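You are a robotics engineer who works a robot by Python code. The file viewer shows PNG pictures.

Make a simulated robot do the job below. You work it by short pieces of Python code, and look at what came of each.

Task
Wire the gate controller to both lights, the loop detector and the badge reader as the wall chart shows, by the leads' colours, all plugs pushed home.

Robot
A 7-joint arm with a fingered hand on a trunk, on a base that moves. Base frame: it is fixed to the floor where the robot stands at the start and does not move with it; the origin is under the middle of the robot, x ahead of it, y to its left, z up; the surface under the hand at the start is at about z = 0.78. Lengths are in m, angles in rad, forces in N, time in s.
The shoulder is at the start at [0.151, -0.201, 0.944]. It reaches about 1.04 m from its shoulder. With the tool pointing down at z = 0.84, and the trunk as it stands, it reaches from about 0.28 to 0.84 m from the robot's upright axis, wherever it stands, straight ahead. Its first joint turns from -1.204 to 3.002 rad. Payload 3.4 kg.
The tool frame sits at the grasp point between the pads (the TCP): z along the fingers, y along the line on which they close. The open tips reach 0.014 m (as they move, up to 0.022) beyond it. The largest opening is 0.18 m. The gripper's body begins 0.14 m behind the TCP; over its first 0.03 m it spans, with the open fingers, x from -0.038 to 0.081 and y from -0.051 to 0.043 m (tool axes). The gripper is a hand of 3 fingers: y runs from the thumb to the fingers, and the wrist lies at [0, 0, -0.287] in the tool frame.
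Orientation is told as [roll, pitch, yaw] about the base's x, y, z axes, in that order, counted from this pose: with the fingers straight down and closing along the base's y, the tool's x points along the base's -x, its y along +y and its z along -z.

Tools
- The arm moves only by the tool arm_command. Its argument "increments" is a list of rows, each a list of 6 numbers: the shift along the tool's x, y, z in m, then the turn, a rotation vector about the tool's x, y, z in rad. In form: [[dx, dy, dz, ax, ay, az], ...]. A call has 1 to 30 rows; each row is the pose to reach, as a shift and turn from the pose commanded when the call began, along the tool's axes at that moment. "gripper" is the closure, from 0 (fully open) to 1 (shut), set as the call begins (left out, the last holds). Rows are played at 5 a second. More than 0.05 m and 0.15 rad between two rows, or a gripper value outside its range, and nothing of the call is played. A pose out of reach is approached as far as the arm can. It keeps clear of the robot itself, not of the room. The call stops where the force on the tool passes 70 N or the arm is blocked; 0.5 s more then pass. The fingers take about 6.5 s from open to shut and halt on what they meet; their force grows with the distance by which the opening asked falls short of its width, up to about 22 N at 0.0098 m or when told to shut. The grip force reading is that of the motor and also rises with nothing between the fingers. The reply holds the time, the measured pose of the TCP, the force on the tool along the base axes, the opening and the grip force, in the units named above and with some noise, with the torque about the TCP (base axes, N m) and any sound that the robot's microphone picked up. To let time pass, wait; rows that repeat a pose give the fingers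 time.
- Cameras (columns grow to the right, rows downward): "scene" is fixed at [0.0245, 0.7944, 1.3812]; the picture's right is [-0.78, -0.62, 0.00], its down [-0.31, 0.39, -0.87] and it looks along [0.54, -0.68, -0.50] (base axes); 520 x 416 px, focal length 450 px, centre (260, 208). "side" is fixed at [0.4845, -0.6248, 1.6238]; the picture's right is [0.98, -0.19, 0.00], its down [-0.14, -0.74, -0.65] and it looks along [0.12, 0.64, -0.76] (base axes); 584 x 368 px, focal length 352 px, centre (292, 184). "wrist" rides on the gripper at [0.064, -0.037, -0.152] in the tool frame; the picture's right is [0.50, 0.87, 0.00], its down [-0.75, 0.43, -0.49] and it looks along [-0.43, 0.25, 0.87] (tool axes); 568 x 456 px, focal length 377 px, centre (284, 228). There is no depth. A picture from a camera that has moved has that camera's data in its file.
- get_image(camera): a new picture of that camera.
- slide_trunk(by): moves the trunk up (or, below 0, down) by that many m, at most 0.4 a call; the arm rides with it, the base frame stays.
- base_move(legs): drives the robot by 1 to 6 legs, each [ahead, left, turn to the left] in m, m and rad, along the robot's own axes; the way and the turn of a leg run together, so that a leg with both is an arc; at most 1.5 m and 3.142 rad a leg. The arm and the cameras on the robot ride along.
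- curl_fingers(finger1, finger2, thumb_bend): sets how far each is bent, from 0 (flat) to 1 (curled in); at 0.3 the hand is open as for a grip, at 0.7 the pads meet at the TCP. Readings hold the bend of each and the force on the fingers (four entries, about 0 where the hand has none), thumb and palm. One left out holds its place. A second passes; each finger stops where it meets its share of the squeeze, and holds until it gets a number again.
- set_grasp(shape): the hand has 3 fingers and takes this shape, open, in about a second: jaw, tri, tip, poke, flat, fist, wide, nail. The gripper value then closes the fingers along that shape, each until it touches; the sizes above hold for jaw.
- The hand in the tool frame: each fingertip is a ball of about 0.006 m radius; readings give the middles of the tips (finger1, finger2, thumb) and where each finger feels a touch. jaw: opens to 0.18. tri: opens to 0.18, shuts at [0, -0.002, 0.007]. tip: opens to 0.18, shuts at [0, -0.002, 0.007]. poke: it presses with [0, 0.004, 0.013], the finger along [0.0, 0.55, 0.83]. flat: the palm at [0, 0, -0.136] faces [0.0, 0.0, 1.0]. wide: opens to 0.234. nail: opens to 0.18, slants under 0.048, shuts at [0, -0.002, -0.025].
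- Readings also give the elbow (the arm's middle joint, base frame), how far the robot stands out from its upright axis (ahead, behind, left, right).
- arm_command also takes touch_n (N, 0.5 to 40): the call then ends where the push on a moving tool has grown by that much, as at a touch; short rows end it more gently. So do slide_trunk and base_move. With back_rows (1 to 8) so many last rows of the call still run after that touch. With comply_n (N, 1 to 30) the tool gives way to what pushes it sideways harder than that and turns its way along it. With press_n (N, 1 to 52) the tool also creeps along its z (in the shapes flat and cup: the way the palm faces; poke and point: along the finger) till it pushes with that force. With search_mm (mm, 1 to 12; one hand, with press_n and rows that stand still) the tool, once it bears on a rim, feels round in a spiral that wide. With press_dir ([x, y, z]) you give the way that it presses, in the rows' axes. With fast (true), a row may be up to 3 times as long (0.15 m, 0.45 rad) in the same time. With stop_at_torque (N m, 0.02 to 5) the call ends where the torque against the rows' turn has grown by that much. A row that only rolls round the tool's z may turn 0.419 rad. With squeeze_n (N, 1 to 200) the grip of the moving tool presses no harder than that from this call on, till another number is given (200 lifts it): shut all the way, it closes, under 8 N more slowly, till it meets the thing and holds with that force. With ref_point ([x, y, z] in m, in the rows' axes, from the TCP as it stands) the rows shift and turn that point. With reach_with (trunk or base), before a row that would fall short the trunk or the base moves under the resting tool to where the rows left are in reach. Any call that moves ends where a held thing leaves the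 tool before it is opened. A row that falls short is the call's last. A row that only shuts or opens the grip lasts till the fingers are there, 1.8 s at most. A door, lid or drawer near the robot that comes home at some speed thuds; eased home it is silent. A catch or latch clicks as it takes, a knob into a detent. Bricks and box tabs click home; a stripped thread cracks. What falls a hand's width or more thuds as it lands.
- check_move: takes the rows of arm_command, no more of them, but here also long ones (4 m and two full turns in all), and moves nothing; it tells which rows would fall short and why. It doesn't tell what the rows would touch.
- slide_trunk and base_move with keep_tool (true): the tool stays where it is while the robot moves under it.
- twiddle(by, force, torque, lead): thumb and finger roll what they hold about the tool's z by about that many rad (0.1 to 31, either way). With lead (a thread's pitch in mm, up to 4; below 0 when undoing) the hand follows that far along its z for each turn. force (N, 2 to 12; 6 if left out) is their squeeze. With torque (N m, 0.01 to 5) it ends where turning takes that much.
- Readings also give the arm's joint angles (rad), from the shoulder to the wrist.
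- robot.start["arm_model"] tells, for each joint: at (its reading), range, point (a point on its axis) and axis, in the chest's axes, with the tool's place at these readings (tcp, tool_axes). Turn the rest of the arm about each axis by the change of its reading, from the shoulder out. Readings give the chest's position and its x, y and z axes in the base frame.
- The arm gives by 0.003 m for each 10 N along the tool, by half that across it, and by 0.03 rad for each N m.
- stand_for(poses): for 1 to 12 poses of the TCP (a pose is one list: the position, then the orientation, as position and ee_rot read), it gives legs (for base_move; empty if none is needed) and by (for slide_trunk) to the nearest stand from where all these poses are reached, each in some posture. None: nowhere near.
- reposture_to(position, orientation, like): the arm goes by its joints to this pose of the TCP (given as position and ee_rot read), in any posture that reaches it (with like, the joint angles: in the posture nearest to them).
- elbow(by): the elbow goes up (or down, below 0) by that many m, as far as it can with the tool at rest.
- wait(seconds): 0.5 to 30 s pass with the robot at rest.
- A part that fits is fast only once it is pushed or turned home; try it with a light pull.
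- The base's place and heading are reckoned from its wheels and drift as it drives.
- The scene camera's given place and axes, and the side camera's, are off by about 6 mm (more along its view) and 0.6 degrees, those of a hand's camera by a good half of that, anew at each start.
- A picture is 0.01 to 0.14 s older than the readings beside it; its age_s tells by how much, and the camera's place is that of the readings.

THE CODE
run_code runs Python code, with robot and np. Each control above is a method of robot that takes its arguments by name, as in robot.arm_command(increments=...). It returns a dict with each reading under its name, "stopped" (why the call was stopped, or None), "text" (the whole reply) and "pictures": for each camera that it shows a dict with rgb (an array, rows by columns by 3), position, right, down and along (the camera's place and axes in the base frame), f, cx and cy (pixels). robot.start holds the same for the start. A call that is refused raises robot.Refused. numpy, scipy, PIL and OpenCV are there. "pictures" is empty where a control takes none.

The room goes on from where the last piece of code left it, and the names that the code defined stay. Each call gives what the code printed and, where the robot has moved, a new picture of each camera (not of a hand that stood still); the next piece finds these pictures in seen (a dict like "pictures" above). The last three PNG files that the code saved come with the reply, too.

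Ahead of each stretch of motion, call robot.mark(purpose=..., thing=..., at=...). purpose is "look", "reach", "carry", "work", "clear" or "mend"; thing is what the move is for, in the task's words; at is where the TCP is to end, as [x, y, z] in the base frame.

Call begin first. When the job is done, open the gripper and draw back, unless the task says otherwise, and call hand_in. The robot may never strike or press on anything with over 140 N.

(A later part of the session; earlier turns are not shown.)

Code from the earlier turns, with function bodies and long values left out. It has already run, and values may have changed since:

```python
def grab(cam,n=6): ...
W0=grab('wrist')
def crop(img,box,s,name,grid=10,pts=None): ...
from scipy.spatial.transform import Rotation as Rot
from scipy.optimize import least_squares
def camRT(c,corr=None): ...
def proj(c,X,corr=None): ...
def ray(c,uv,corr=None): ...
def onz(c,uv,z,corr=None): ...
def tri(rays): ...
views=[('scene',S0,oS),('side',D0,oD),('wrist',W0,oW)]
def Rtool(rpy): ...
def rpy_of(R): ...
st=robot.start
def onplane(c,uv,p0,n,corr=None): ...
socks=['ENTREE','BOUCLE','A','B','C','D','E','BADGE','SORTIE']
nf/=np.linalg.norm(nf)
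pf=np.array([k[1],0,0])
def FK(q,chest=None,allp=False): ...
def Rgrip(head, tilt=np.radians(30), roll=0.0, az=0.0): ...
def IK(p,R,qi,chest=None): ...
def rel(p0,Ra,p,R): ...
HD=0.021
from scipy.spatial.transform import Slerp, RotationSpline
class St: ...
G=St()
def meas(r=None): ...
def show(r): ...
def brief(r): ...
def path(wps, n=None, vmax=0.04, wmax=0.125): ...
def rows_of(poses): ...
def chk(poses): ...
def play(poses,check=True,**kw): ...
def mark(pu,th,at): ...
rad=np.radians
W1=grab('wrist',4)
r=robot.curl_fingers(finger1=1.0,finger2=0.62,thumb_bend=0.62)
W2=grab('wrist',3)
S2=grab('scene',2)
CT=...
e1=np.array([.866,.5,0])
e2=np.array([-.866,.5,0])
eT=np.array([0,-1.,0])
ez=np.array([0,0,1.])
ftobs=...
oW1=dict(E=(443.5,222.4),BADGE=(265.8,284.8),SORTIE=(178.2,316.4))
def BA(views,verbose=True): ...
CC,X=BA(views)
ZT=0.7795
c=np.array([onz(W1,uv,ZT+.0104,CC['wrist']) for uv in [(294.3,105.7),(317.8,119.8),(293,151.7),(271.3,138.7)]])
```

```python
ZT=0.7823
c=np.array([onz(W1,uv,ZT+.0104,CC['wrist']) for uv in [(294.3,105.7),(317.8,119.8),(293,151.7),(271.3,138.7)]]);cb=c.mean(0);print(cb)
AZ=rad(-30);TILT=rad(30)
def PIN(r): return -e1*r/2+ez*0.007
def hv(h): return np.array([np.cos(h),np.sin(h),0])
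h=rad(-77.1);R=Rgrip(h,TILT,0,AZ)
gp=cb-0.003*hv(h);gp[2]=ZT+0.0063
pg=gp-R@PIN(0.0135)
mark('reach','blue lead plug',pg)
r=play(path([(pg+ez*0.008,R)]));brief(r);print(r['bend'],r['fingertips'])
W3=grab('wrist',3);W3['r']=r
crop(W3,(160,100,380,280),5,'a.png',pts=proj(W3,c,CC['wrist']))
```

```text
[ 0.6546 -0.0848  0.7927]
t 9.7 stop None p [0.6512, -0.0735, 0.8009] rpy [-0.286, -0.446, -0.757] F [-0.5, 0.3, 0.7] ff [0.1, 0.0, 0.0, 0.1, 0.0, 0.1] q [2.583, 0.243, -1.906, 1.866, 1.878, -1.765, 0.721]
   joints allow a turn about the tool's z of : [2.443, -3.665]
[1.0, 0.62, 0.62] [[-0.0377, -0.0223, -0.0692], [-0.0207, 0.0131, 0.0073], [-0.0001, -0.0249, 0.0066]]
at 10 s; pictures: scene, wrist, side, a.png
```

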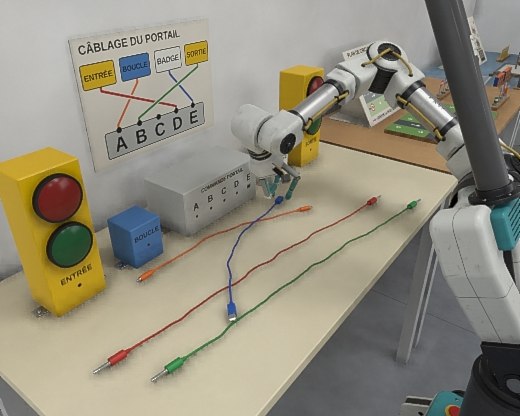

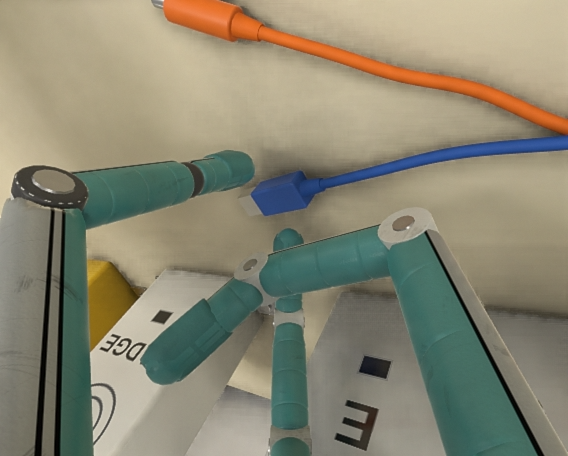

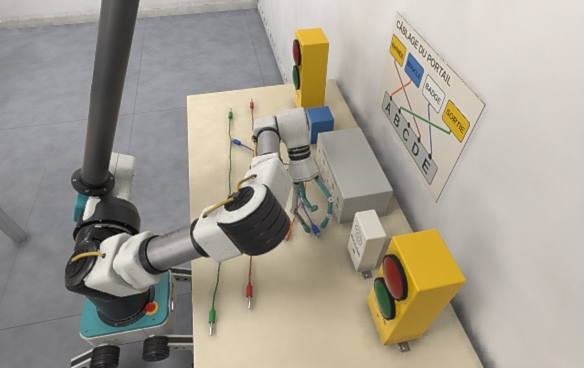

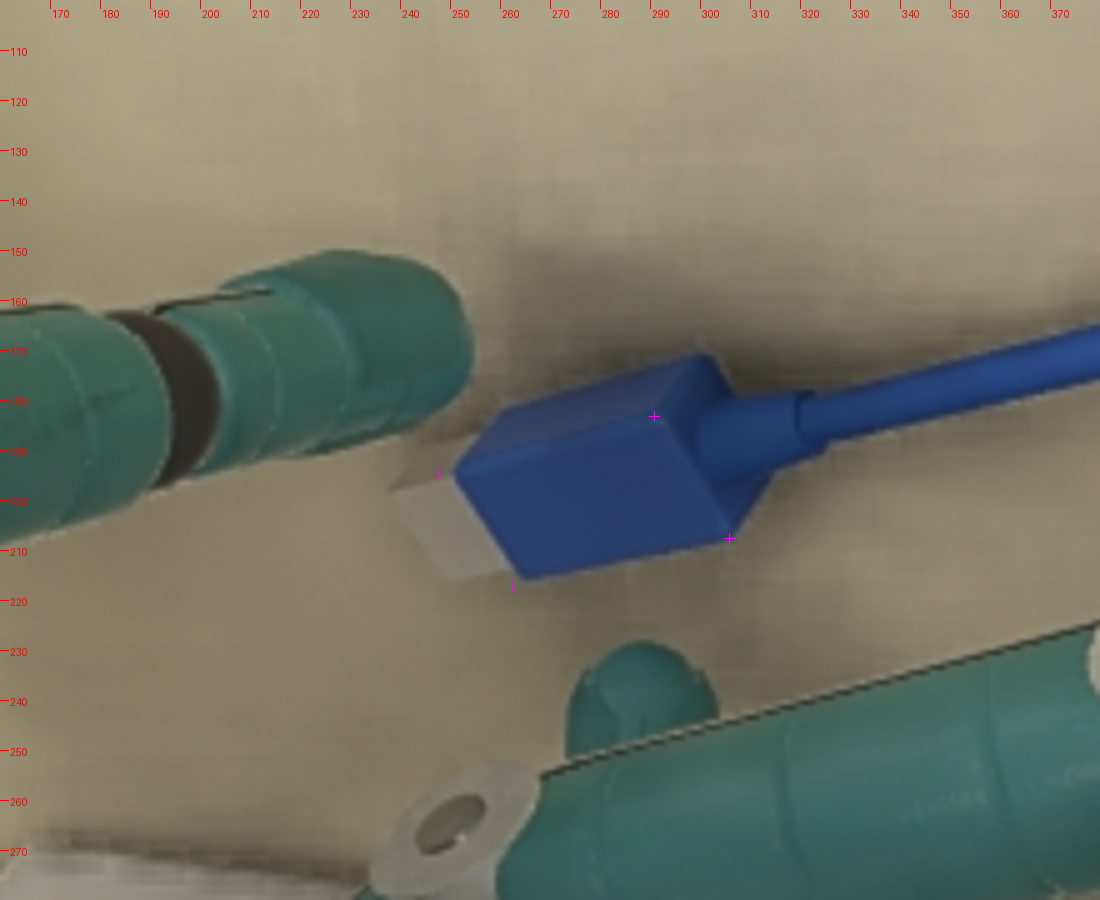

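```python
def line(d,n,R=None): return [(G.p+np.array(d)*(i+1)/n,G.R) for i in range(n)]
def tipsW(r=None):
    r=r or G.last;p,R=meas(r);return np.array(r['fingertips'])@R.T+p
zs=[.003,.006,.008]+list(np.arange(.009,.0165,.001))
r=play([(G.p-ez*z,G.R) for z in zs],touch_n=2);show(r);print(tipsW())
```

```text
stopped: stopped in row 10: the force on the tool changed by as much as was asked; the commanded pose now lies on the row's line, as far along as the tool got
t: 12.1
position: [0.652, -0.0731, 0.7891]
ee_rot: [-0.284, -0.452, -0.759]
wrist_force: [0.6, -0.9, 2.4]
moment: [-0.07, -0.07, -0.01]
gripper_width: 0.071
grasp_force: 1.7
shape: fingers
bend: [1.0, 0.62, 0.62]
finger forces: [0.1, 2.6, 0.0, 0.1, 0.0, 0.1]
fingertips: [[-0.0387, -0.0222, -0.0696], [-0.0207, 0.0119, 0.0066], [-0.0001, -0.0249, 0.0066]]
touch: [-, [-0.0185, 0.0161, 0.0152], -]
joint angles: [2.564, 0.243, -1.915, 1.876, 1.859, -1.752, 0.733]
elbow: [0.4842, -0.2624, 1.1269]
joints allow a turn about the tool's z of: [2.443, -3.665]
trunk travel left (down, up): [-0.059, 0.483]
robot x, y, heading: [-0.0004, 0.0009, -0.003]
stands out: [0.715, 0.256, 0.239, 0.334]
chest position: [0.1387, -0.0021, 0.9522]
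chest axes: [[0.8938, 0.001, -0.4486], [0.0, 1.0, 0.0022], [0.4486, -0.002, 0.8938]]
stopped in row 10: the force on the tool changed by as much as was asked; the commanded pose now lies on the row's line, as far along as the tool got
[[ 0.6529 -0.0764  0.8717]
 [ 0.6752 -0.0819  0.7894]
 [ 0.6341 -0.0917  0.7897]]
at 12 s; pictures: scene, wrist, side
```

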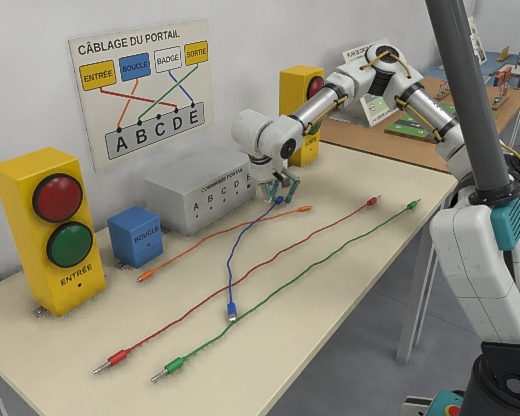

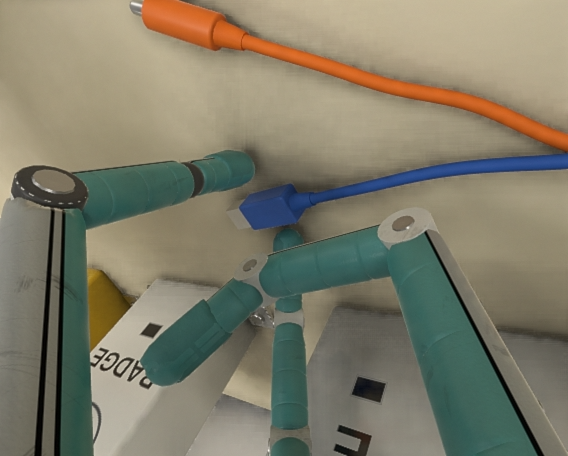

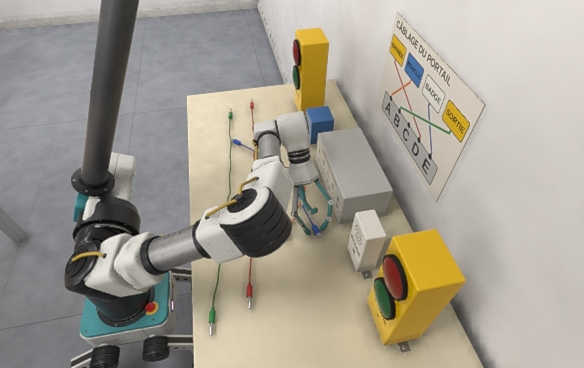

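```python
def play(poses,check=True,**kw):
    if check:
        ok,t=chk(poses)
        if not ok: raise RuntimeError(t)
    for i in range(0,len(poses),30):
        ch=poses[i:i+30]
        r=robot.arm_command(increments=rows_of(ch),**kw);G.last=r;G.log.append(r)
        if 'press_n' in kw or 'comply_n' in kw:
            G.p=meas(r)[0];G.R=ch[-1][1];break
        if r['stopped']:
            m=meas(r)[0];pts=[(G.p,G.R)]+ch;best=None
            for (a,Ra),(b,Rb) in zip(pts[:-1],pts[1:]):
                f=np.clip((m-a)@(b-a)/max((b-a)@(b-a),1e-12),0,1);q=a+f*(b-a)
                if best is None or np.linalg.norm(q-m)<best[0]: best=(np.linalg.norm(q-m),q,Slerp([0,1],Rot.from_matrix([Ra,Rb]))(f).as_matrix())
            G.p,G.R=best[1:];break
        G.p,G.R=np.array(ch[-1][0]),ch[-1][1]
    return r
def brief(r):
    print('t',r['t'],'stop',r['stopped'],'p',r['position'],'rpy',r['ee_rot'],'F',r['wrist_force'],'M',r['moment'],'\n  ff',r['finger forces'],'bend',r['bend'],'tips',r['fingertips'][1:],'q',r['joint angles'])
    known=set(st.keys())|{"joints allow a turn about the tool's z of"}
    for k in r:
        if k not in known: print('  ',k,':',r[k])
G.R=R;G.p=np.array([pg[0],pg[1],0.7891])
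r=play(line(ez*0.003,2));brief(r)
r=robot.curl_fingers(finger2=0.72,thumb_bend=0.72);G.last=r;brief(r);print(tipsW())
W4=grab('wrist',3);W4['r']=r
crop(W4,(180,130,360,280),6,'a.png')
```

```text
t 13.1 stop None p [0.6506, -0.0747, 0.7905] rpy [-0.286, -0.445, -0.759] F [1.6, 0.6, -0.2] M [-0.03, -0.02, 0.02] 
  ff [0.1, 0.0, 0.1, 0.0, 0.1, 0.0] bend [1.0, 0.62, 0.62] tips [[-0.0203, 0.0114, 0.0065], [-0.0001, -0.0249, 0.0066]] q [2.567, 0.244, -1.911, 1.876, 1.864, -1.758, 0.733]
t 14.1 stop None p [0.6498, -0.0747, 0.7912] rpy [-0.283, -0.449, -0.759] F [-0.8, -0.7, 3.3] M [-0.01, -0.07, -0.02] 
  ff [0.0, 11.6, 0.1, 0.0, 8.3, 0.1] bend [1.0, 0.67, 0.68] tips [[-0.0102, 0.0088, 0.0072], [-0.0001, -0.013, 0.0088]] q [2.569, 0.244, -1.911, 1.876, 1.864, -1.759, 0.733]
   mean force : [-0.49, -0.48, 1.78]
   touch : [None, [-0.008, 0.0051, 0.009], [-0.0025, -0.0088, 0.0085]]
[[ 0.6508 -0.0782  0.8738]
 [ 0.6638 -0.0792  0.7872]
 [ 0.6411 -0.087   0.7869]]
at 14 s; pictures: scene, wrist, side, a.png
```

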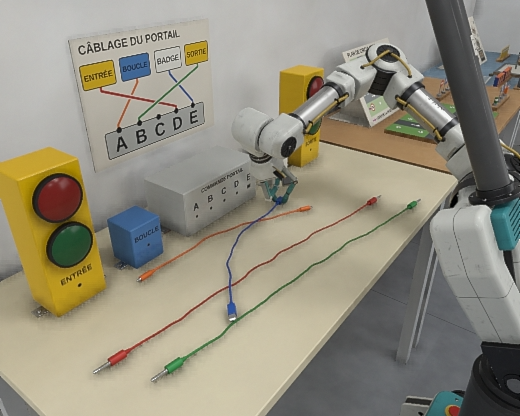

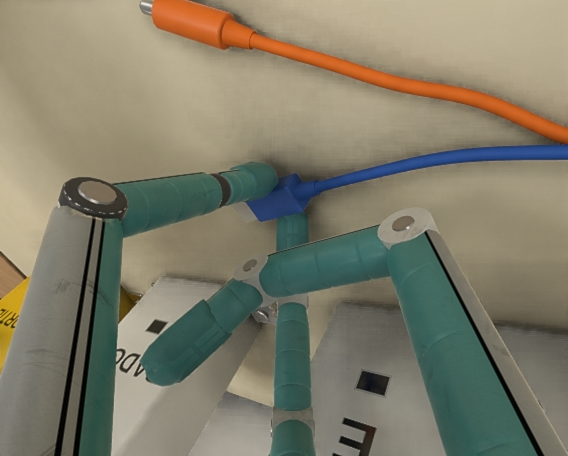

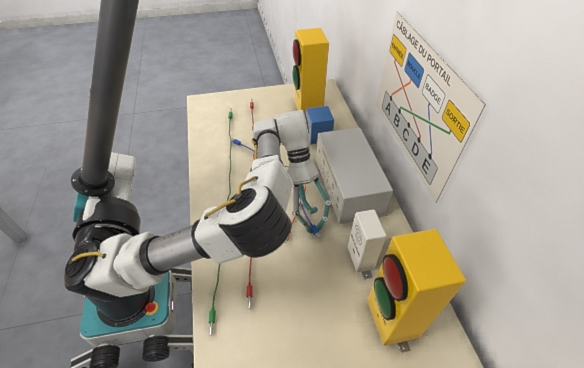

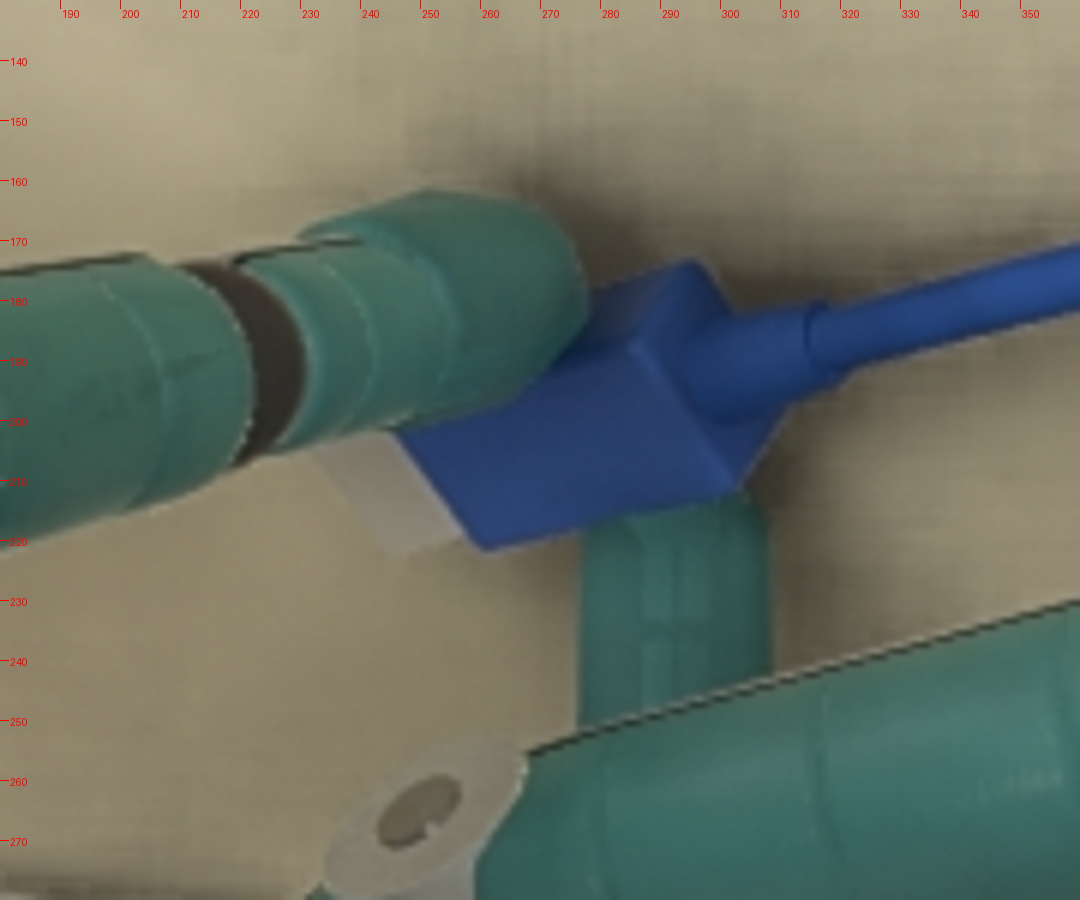

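```python
PN=np.array([-0.0052,-0.002,0.0087])
Ri=Rgrip(HD,TILT,0,AZ);nf=hv(HD)
pre=X['BADGE']-0.052*nf+np.array([0,-.003,-.005])-Ri@PN
mark('carry','blue lead plug',pre)
r=play(path([(G.p+ez*0.025,G.R),(np.array([0.645,-0.15,0.835]),None),(pre,Ri)],vmax=0.016,wmax=0.1));brief(r)
W5=grab('wrist',4);W5['r']=r
crop(W5,(170,140,340,280),7,'a.png')
```

```text
t 18.5 stop None p [0.6679, -0.1997, 0.8239] rpy [-0.278, -0.451, 0.609] F [0.3, -0.2, 0.9] M [0.02, -0.03, -0.05] 
  ff [0.0, 7.5, 0.0, 0.0, 7.3, 0.0] bend [1.0, 0.69, 0.68] tips [[-0.0037, 0.0099, 0.0057], [-0.0001, -0.013, 0.0088]] q [2.618, 1.047, -1.874, 2.409, 1.401, -1.37, -0.742]
   touch : [None, [-0.0029, 0.0057, 0.0084], [-0.0009, -0.0094, 0.0084]]
at 18 s; pictures: scene, wrist, side, a.png
```

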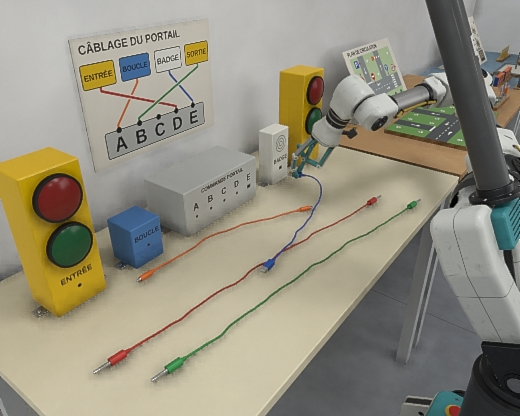

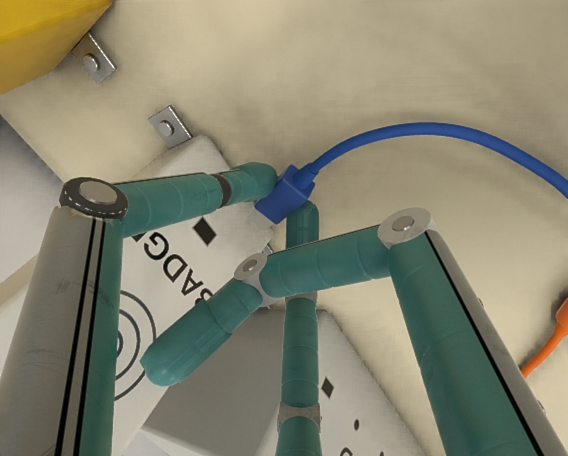

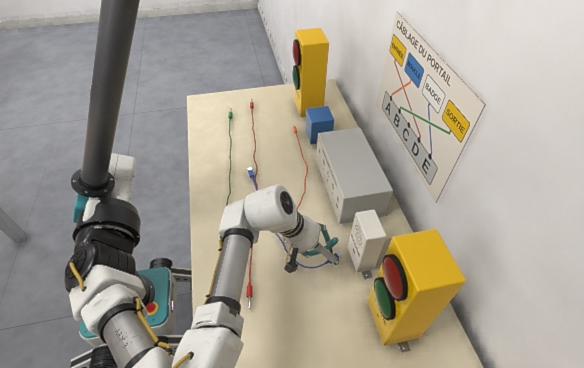

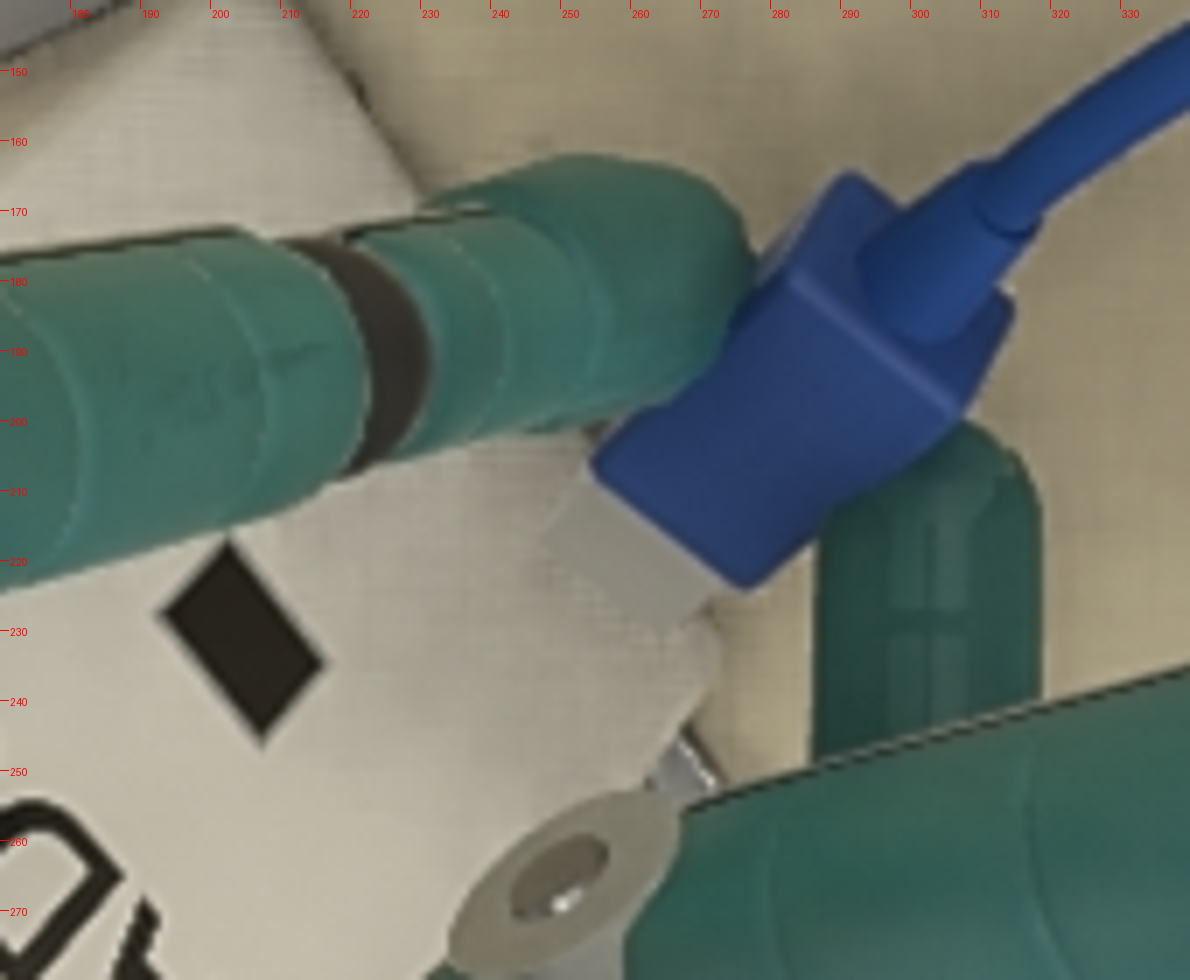

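```python
from scipy import ndimage as ndi
def blob(W,uv,rr=22):
    g=W['rgb'].astype(float).max(2);u,v=int(uv[0]),int(uv[1])
    x0,y0=max(u-rr,0),max(v-rr,0);s=g[y0:v+rr,x0:u+rr]
    lo=ndi.uniform_filter(s,2)[v-y0-4:v-y0+5,u-x0-4:u-x0+5].min();hi=np.percentile(s,65)
    lab,n=ndi.label(s<lo+0.3*(hi-lo));cs=ndi.center_of_mass(lab>0,lab,range(1,n+1))
    i=np.argmin([np.hypot(c[1]+x0+.5-uv[0],c[0]+y0+.5-uv[1]) for c in cs])+1
    m=ndi.binary_dilation(lab==i,iterations=2);ring=ndi.binary_dilation(m,iterations=2)&~m;hi=np.median(s[ring])
    w=np.clip((hi-s)/(hi-lo)*1.3-0.1,0,1)*m;c=ndi.center_of_mass(w)
    return np.array([c[1]+x0+.5,c[0]+y0+.5]),w.sum()
def obs(W,names):
    o={}
    for k in names:
        pr=proj(W,X[k],CC['wrist']);c,a=blob(W,pr);o[k]=tuple(c);print(k,pr,c,round(a,1))
    return o
bn=['trn','trf','tff','tfn','brn','brf','nn','nf']
oW1.update(zip(['trn','trf','tff','tfn','brn','nn','nf'],[(294.3,105.7),(317.8,119.8),(293,151.7),(271.3,138.7),(299,93.2),(265.4,149.3),(283,159.4)]))
oW3=obs(W3,['E','BADGE']);oW3.update(zip(['trn','trf','tff','tfn','brn','nn','nf'],[(292,183),(306.6,208),(264.4,216.4),(250.4,194.4),(301.4,170),(237.6,198.4),(249,216.4)]))
oW4=obs(W4,['E','BADGE']);oW5=obs(W5,['E','BADGE','D'])
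views=views[:4]+[('wrist',W3,oW3),('wrist',W4,oW4),('wrist',W5,oW5)]
CC,X=BA(views)
Rb=Rot.from_euler('z',rad(-77.1)).as_matrix()
for k in bn:
    if k in X: print(k,X[k],Rb.T@(X[k]-X['trn']))
```

```text
E [373.3411 367.1734] [374.8984 366.9968] 506.1
BADGE [160.481  316.5455] [162.1135 317.0542] 172.5
E [373.8899 383.8714] [372.9764 382.9511] 546.1
BADGE [156.7962 326.7964] [156.8231 326.793 ] 181.8
E [329.7638 391.2847] [327.5864 387.8589] 144.6
BADGE [207.6324 234.8565] [204.7897 231.3084] 341.7
D [357.2417 427.1452] [356.6534 424.8276] 43.0
[[-0.0005 -0.0012 -0.0002 -0.0029 -0.0003  0.0021]
 [-0.0037 -0.0039 -0.0037  0.0036  0.0046 -0.0014]
 [-0.0024  0.0005  0.0024  0.002   0.0022 -0.0015]] cost 22.82316297489574
[[ 0.      0.     -0.      0.0002  0.     -0.0001]
 [ 0.0004  0.0001  0.0003 -0.0001  0.0008  0.0003]
 [-0.0006 -0.0002 -0.0002  0.0004 -0.0008 -0.0001]
 [ 0.0003 -0.0001 -0.0001  0.0001  0.0003 -0.0001]
 [ 0.      0.0001  0.     -0.0002 -0.      0.0001]]
[[-1.0333 -0.651   0.506  -0.4847  0.1321  0.632  -0.4034]
 [-2.5302  1.0367 -1.4966  0.9956  1.2593  1.0762  1.0403]]
ENTREE [0.717  0.4798 0.8242]
BOUCLE [0.7207 0.3085 0.8237]
A [0.7233 0.1581 0.8241]
B [0.7246 0.1077 0.8235]
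C [0.7255 0.0579 0.824 ]
D [0.7259 0.0074 0.824 ]
E [ 0.7276 -0.0421  0.8236]
BADGE [ 0.7305 -0.1935  0.8238]
SORTIE [ 0.7338 -0.3637  0.8247]
bR [ 0.6563 -0.0878  0.7866]
trn [ 0.6466 -0.0756  0.7889] [0. 0. 0.]
trf [ 0.6601 -0.0718  0.7897] [-0.0006  0.014   0.0009]
tff [ 0.6675 -0.1006  0.7881] [ 0.0291  0.0147 -0.0007]
tfn [ 0.6526 -0.1023  0.7892] [ 0.0274 -0.0002  0.0004]
brn [ 0.6469 -0.0761  0.7775] [ 0.0005  0.0001 -0.0113]
nn [ 0.656  -0.1132  0.7879] [ 0.0387  0.0007 -0.0009]
nf [ 0.6681 -0.1112  0.7876] [ 0.0396  0.013  -0.0012]
at 18 s; pictures: none, as the robot has not moved
```

```python
BL,BW,BH,NL,NW,NH=.028,.0143,.0108,.012,.0117,.008
BM=dict(trn=(-BL,-BW/2,BH/2),trf=(-BL,BW/2,BH/2),tff=(0,BW/2,BH/2),tfn=(0,-BW/2,BH/2),brn=(-BL,-BW/2,-BH/2),brf=(-BL,BW/2,-BH/2),bfn=(0,-BW/2,-BH/2),nn=(NL,-NW/2,NH/2),nf=(NL,NW/2,NH/2))
def pnp(W,o,p0,h0):
    M=np.array([BM[k] for k in o]);U=np.array(list(o.values()))
    f=lambda x:(proj(W,Rot.from_euler('xyz',x[3:]).apply(M)+x[:3],CC['wrist'])-U).ravel()
    s=least_squares(f,np.r_[p0,0,0,h0],x_scale=[.001]*3+[.02]*3)
    cov=np.linalg.inv(s.jac.T@s.jac)*0.16
    print('front',s.x[:3],'rpy deg',np.degrees(s.x[3:]),'rms',np.sqrt(np.mean(s.fun**2)).round(2),'sd',np.sqrt(np.diag(cov)))
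    return s.x[:3],Rot.from_euler('xyz',s.x[3:]).as_matrix()
pnp(W1,{k:oW1[k] for k in oW1 if k in BM},X['bR'],-1.3)
pnp(W3,{k:oW3[k] for k in oW3 if k in BM},X['bR'],-1.3)
o5=dict(zip(bn,[(283.1,179.3),(308.3,199.3),(276.7,225.3),(254,206),(291.1,163.6),(315.7,183.3),(246.7,217.4),(264.3,232.1)]))
pp,Rp=pnp(W5,o5,G.p,0.4)
p_,R_=meas()
print('tips in plug frame',(tipsW()-pp)@Rp)
print('touch',(np.array(r['touch'][1:])@R_.T+p_-pp)@Rp)
print('plug in tool',R_.T@(pp-p_),'\n',R_.T@Rp)
S5=grab('scene',3);D5=grab('side',3)
Mw=np.array(list(BM.values()))@Rp.T+pp
crop(S5,(250,150,340,280),8,'a.png',pts=proj(S5,Mw,CC['scene']));crop(D5,(300,225,370,285),14,'b.png',pts=proj(D5,Mw,CC['side']))
```

```text
front [ 0.6588 -0.1007  0.7844] rpy deg [  0.2944   0.3185 -77.2756] rms 0.35 sd [0.0006 0.0012 0.0013 0.0157 0.0123 0.0053]
front [ 0.6606 -0.1007  0.7829] rpy deg [  1.0827   1.0151 -76.7808] rms 0.28 sd [0.0007 0.0009 0.001  0.014  0.0103 0.0059]
front [ 0.6884 -0.1934  0.8134] rpy deg [-4.6218  0.4053 23.2872] rms 0.55 sd [0.0008 0.0005 0.0007 0.011  0.0085 0.0043]
tips in plug frame [[-0.0186 -0.0067  0.0927]
 [-0.0162  0.0111  0.0056]
 [-0.0162 -0.0123  0.0051]]
touch [[-0.0153  0.0066  0.0036]
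 [-0.0159 -0.0086  0.0052]]
plug in tool [-0.0138 -0.0013  0.0195] 
 [[-0.8785 -0.1449 -0.4552]
 [-0.0745  0.9828 -0.1689]
 [ 0.4719 -0.1144 -0.8742]]
at 18 s; pictures: a.png, b.png
```

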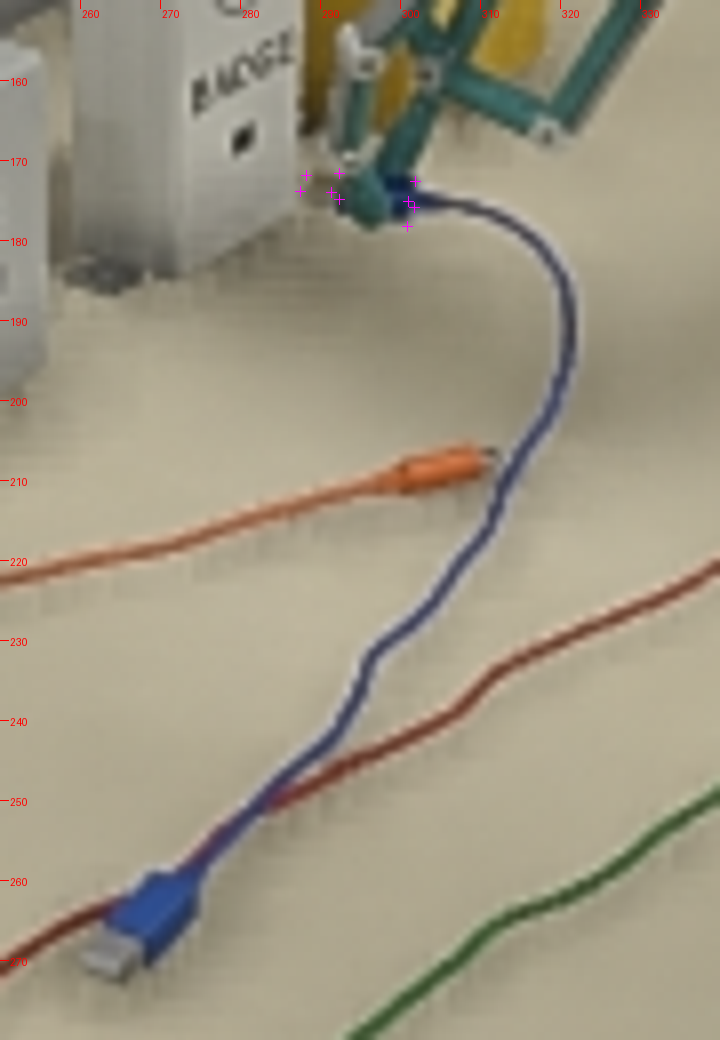

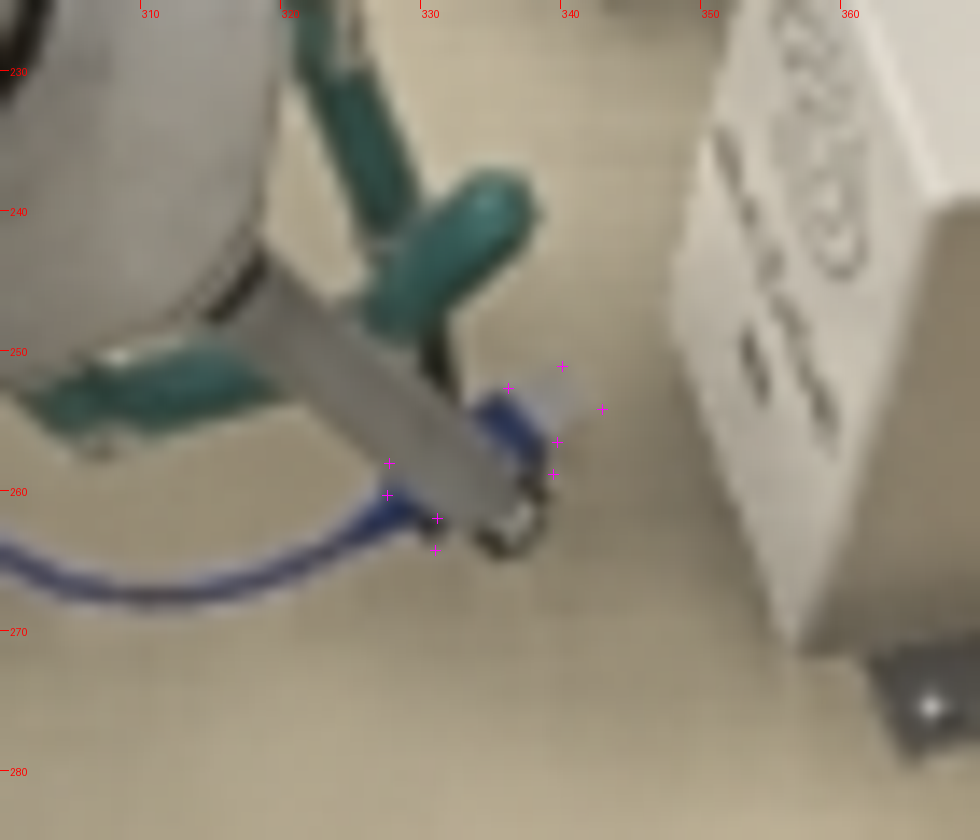

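```python
sc=0.982
BM={k:tuple(np.array(v)*sc) for k,v in BM.items()};NL*=sc
pp,Rp=pnp(W5,o5,G.p,0.4)
RS=Rot.from_euler('z',HD).as_matrix()
def toolpose_from_cam(W):
    Rc,pc=camRT(W);Rn,pn=camRT(CT);R=Rc@Rn.T;return pc-R@pn,R
def align(pp,Rp,target,W):
    # hand pose (in commanded terms) that brings the plug frame (pp,Rp) to (target,RS)
    pm,Rm=toolpose_from_cam(W);dR=RS@Rp.T
    return G.p+(target+dR@(pm-pp))-pm, dR@G.R
def sock(W,k):
    c,a=blob(W,proj(W,X[k],CC['wrist']));p,d=ray(W,c,CC['wrist']);return p+d*((X[k]-p)@d)
sk=sock(W5,'BADGE');print(sk,X['BADGE'])
pn,Rn=align(pp,Rp,sk-nf*(NL+0.004),W5)
mark('carry','blue lead plug',pn)
r=play(path([(pn,Rn)],vmax=0.008,wmax=0.07));brief(r)
W6=grab('wrist',4);W6['r']=r
crop(W6,(215,150,335,255),10,'a.png')
```

```text
front [ 0.6862 -0.1947  0.8156] rpy deg [-4.6218  0.4053 23.2872] rms 0.55 sd [0.0008 0.0005 0.0007 0.011  0.0085 0.0043]
[ 0.7305 -0.1937  0.8237] [ 0.7305 -0.1935  0.8238]
t 20.6 stop None p [0.6936, -0.1906, 0.8312] rpy [-0.191, -0.469, 0.185] F [0.4, 0.1, 0.2] M [0.01, -0.01, 0.02] 
  ff [0.0, 7.5, 0.0, 0.1, 7.5, 0.0] bend [1.0, 0.69, 0.68] tips [[-0.0037, 0.0099, 0.0057], [-0.0001, -0.013, 0.0088]] q [2.618, 0.89, -1.876, 2.286, 1.435, -1.463, -0.335]
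   touch : [None, [-0.0031, 0.0058, 0.0072], [-0.0008, -0.009, 0.0075]]
at 21 s; pictures: scene, wrist, side, a.png
```

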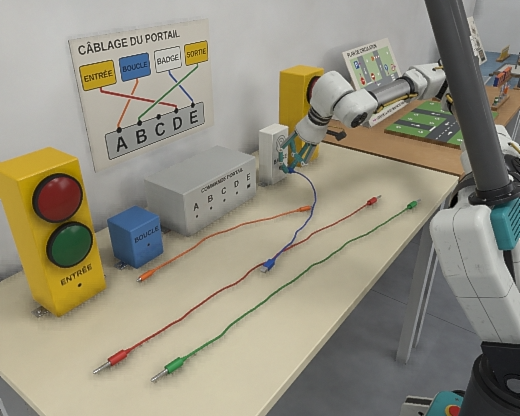

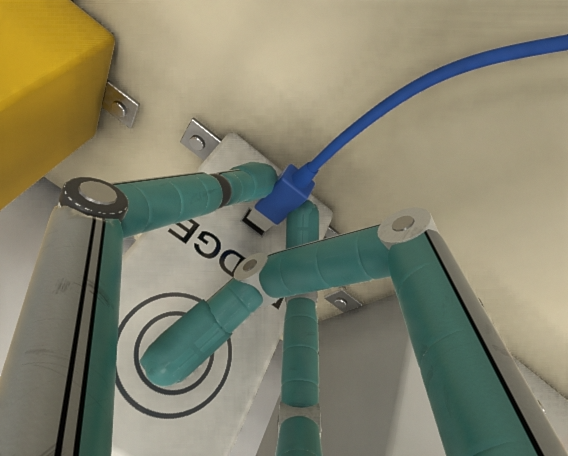

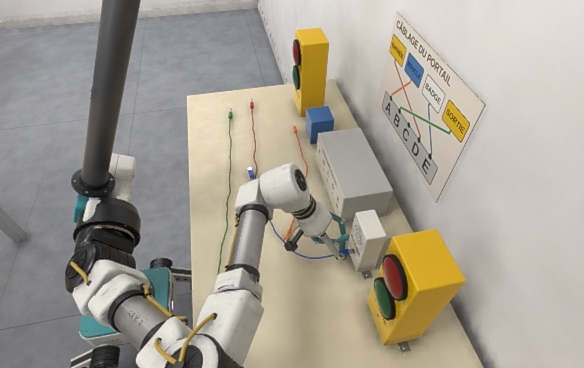

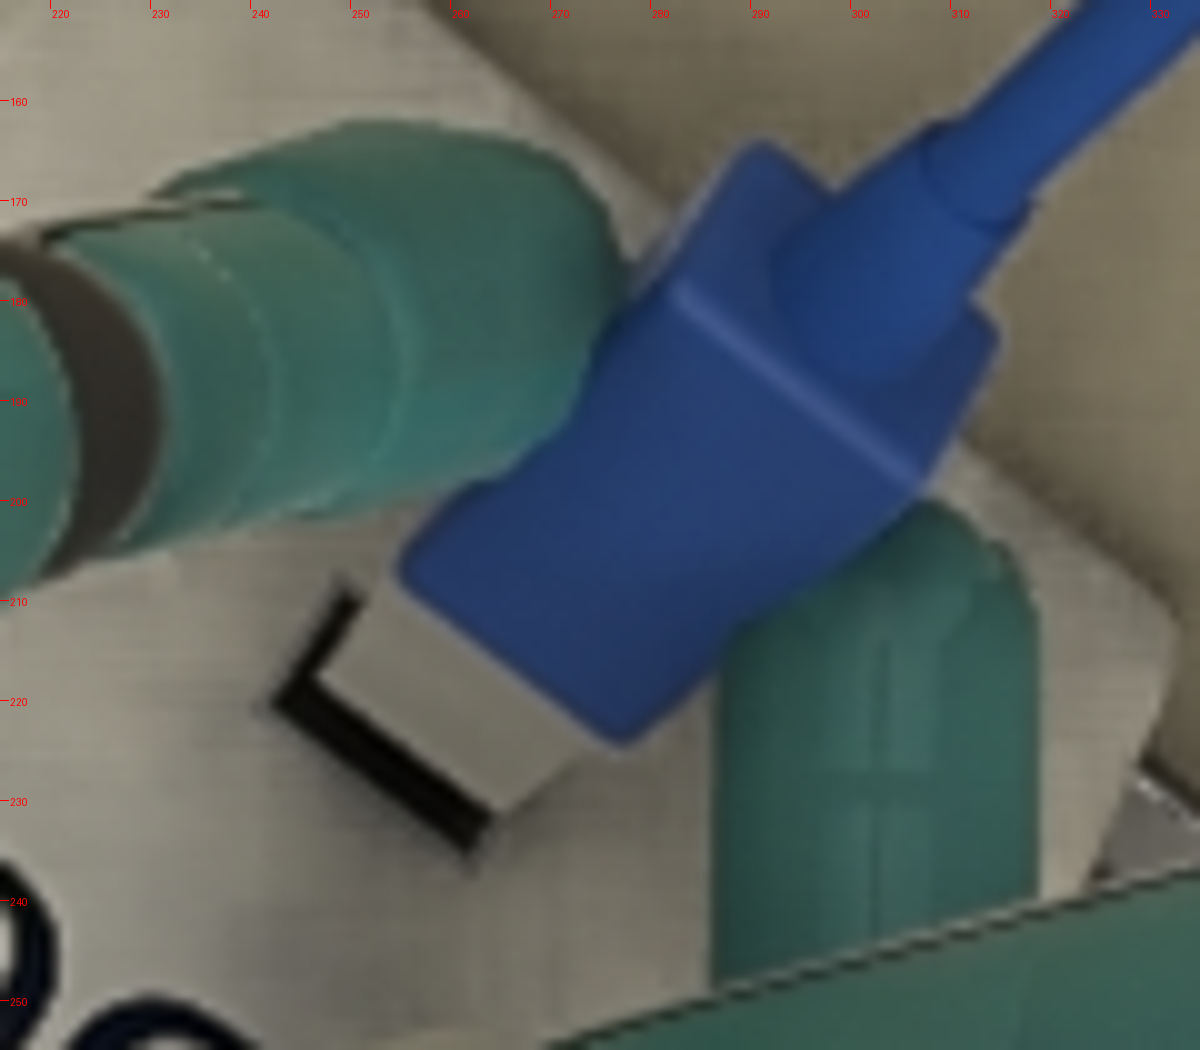

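```python
o6=dict(o5);o6.update(nn=(246.4,217.6),nf=(264.9,231.6),trn=(282.7,179.1),brn=(290.8,163.4),brf=(315.3,183.3))
pp,Rp=pnp(W6,o6,G.p,0.0)
sc_=np.array([onplane(W6,uv,X['BADGE'],nf,CC['wrist']) for uv in [(241.7,220.4),(262.2,235.9),(249.3,207.7)]])
print((sc_-X['BADGE'])@RS)
tipc=pp+Rp[:,0]*NL
nc=np.array([onplane(W6,uv,tipc,nf,CC['wrist']) for uv in [o6['nn'],o6['nf']]]);print((nc-X['BADGE'])@RS)
```

```text
front [ 0.7128 -0.1926  0.8255] rpy deg [-0.1514  0.2964  1.4728] rms 0.53 sd [0.0009 0.0002 0.0007 0.0109 0.0083 0.0045]
[[-0.     -0.0049  0.0047]
 [-0.      0.0086  0.0048]
 [ 0.     -0.0051 -0.005 ]]
[[-0.0059 -0.0044  0.0058]
 [-0.0059  0.0074  0.0058]]
at 21 s; pictures: none, as the robot has not moved
```

```python
print(G.p,meas()[0],toolpose_from_cam(W6)[0])
def ins(dy,dz,dist,step=0.001,k=3):
    n=max(int(round(abs(dist)/step)),1)
    return [(G.p+RS@np.array([dist*(i+1)/n,dy*min(1,(i+1)/k),dz*min(1,(i+1)/k)]),G.R) for i in range(n)]
mark('work','blue lead plug',G.p+nf*0.017)
r=play(ins(0.0002,-0.0012,0.012),touch_n=2.5);brief(r)
W7=grab('wrist',3);W7['r']=r
crop(W7,(215,150,335,255),10,'a.png')
```

```text
[ 0.6958 -0.1893  0.8329] [ 0.6936 -0.1906  0.8312] [ 0.6938 -0.1903  0.8325]
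t 22.6 stop stopped in row 8: the force on the tool changed by as much as was asked; the commanded pose now lies on the row's line, as far along as the tool got p [0.699, -0.1907, 0.8303] rpy [-0.19, -0.471, 0.184] F [-0.9, -0.3, 0.7] M [-0.02, -0.01, -0.01] 
  ff [0.0, 7.6, 0.1, 0.0, 7.7, 0.0] bend [1.0, 0.69, 0.68] tips [[-0.0037, 0.0099, 0.0057], [-0.0001, -0.013, 0.0088]] q [2.609, 0.883, -1.876, 2.271, 1.428, -1.457, -0.34]
   touch : [None, [-0.003, 0.0058, 0.0081], [-0.0012, -0.0082, 0.008]]
   stopped in row 8 : the force on the tool changed by as much as was asked; the commanded pose now lies on the row's line, as far along as the tool got
at 23 s; pictures: scene, wrist, side, a.png
```

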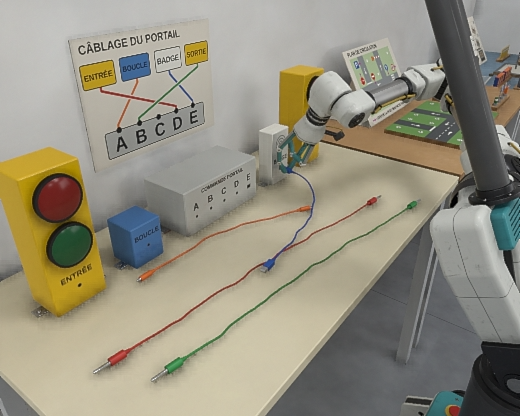

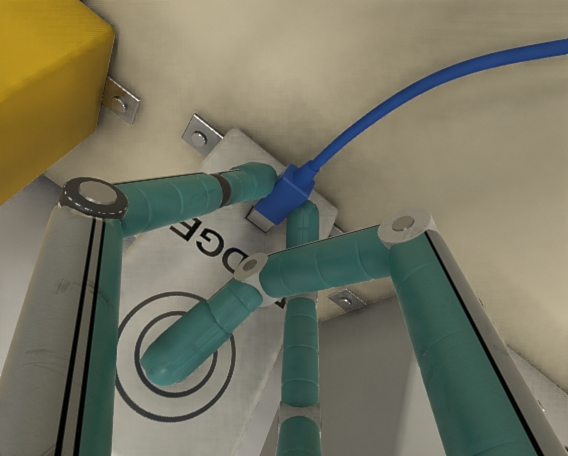

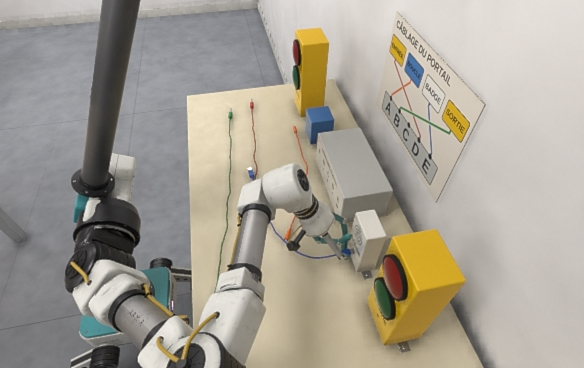

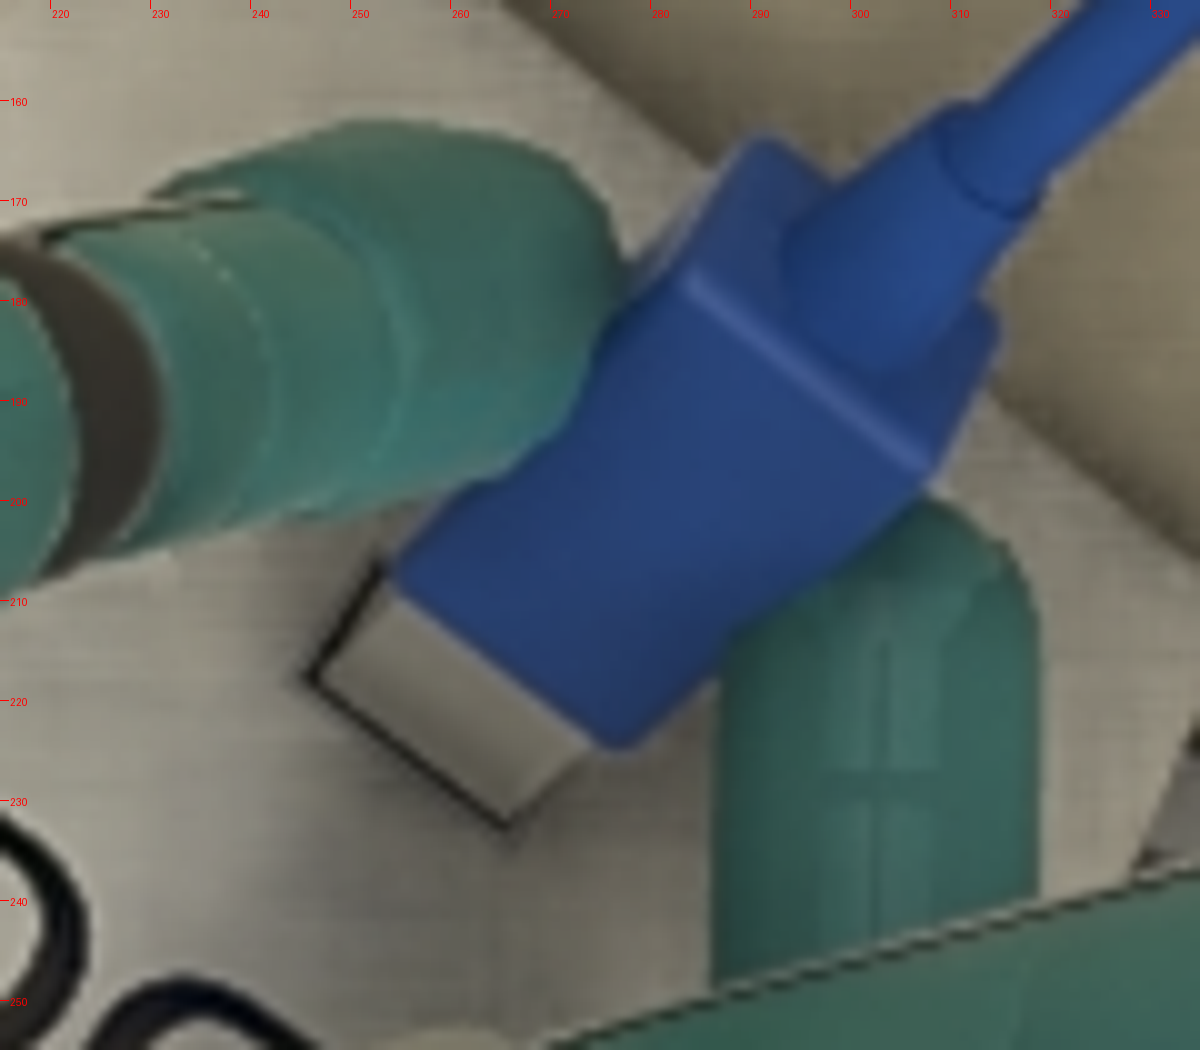

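```python
crop(W7,(238,198,282,240),25,'a.png',grid=5)
def toS(W,uvs,k,back=0): return (np.array([onplane(W,uv,X[k]-nf*back,nf,CC['wrist']) for uv in uvs])-X[k])@RS
print(toS(W7,[(244.9,217.7),(265.7,233.3),(252.8,205)],'BADGE'))
print(toS(W7,[(246.9,217.3),(265.6,231.4)],'BADGE'))
o7=dict(trn=(283.8,178.1),trf=(308.8,197.8),tff=(276.3,225.6),tfn=(253.7,206.6),brn=(291.2,162.9),brf=(315.4,182.5),nn=(246.4,217.8),nf=(265.1,231.9))
pp,Rp=pnp(W7,o7,G.p,0.0)
print(G.p,meas()[0],toolpose_from_cam(W7)[0])
```

```text
[[ 0.     -0.0055  0.0047]
 [-0.      0.0078  0.0047]
 [-0.     -0.0055 -0.0049]]
[[ 0.     -0.0047  0.0037]
 [ 0.      0.0072  0.0038]]
front [ 0.7199 -0.1927  0.823 ] rpy deg [-0.2771 -1.4885  1.3969] rms 0.49 sd [0.0009 0.0002 0.0007 0.0112 0.0087 0.0045]
[ 0.699  -0.1891  0.8317] [ 0.699  -0.1907  0.8303] [ 0.7002 -0.1905  0.8304]
at 23 s; pictures: a.png
```

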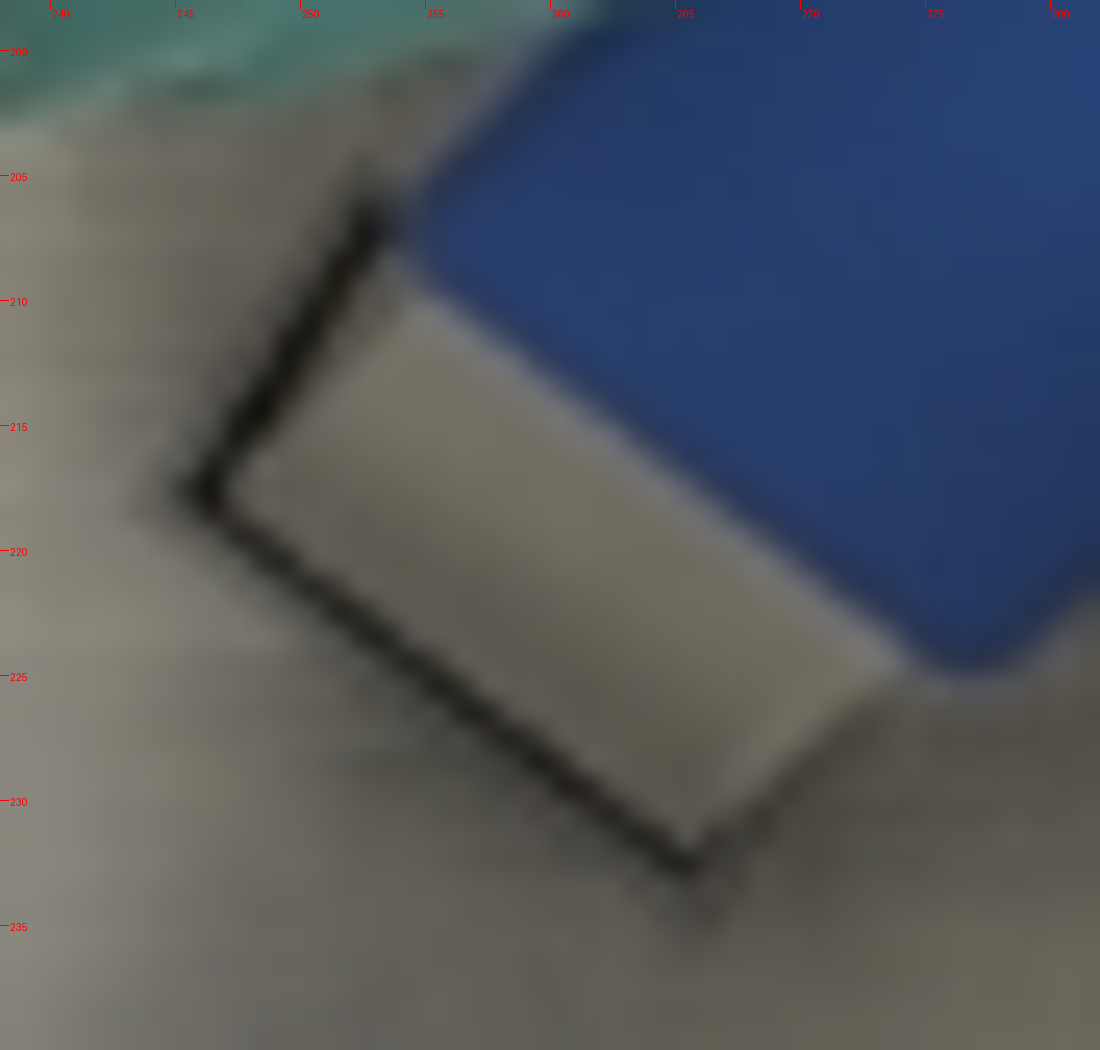

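```python
def look(box=(215,150,335,255),s=10,n=3,name='a.png'):
    W=grab('wrist',n);W['r']=G.last;crop(W,box,s,name);return W
r=play(ins(0.0,0.0007,0.014),touch_n=7);brief(r)
W8=look()
```

```text
t 25.7 stop None p [0.7116, -0.1913, 0.8312] rpy [-0.191, -0.467, 0.182] F [-8.0, -1.1, 1.0] M [-0.02, 0.05, -0.07] 
  ff [0.2, 9.0, 0.0, 0.0, 9.0, 0.1] bend [1.0, 0.71, 0.68] tips [[0.0033, 0.0101, 0.0038], [-0.0001, -0.013, 0.0088]] q [2.595, 0.867, -1.874, 2.229, 1.428, -1.452, -0.363]
   touch : [None, [0.0031, 0.0064, 0.007], [0.0002, -0.0084, 0.0089]]
at 26 s; pictures: scene, wrist, side, a.png
```

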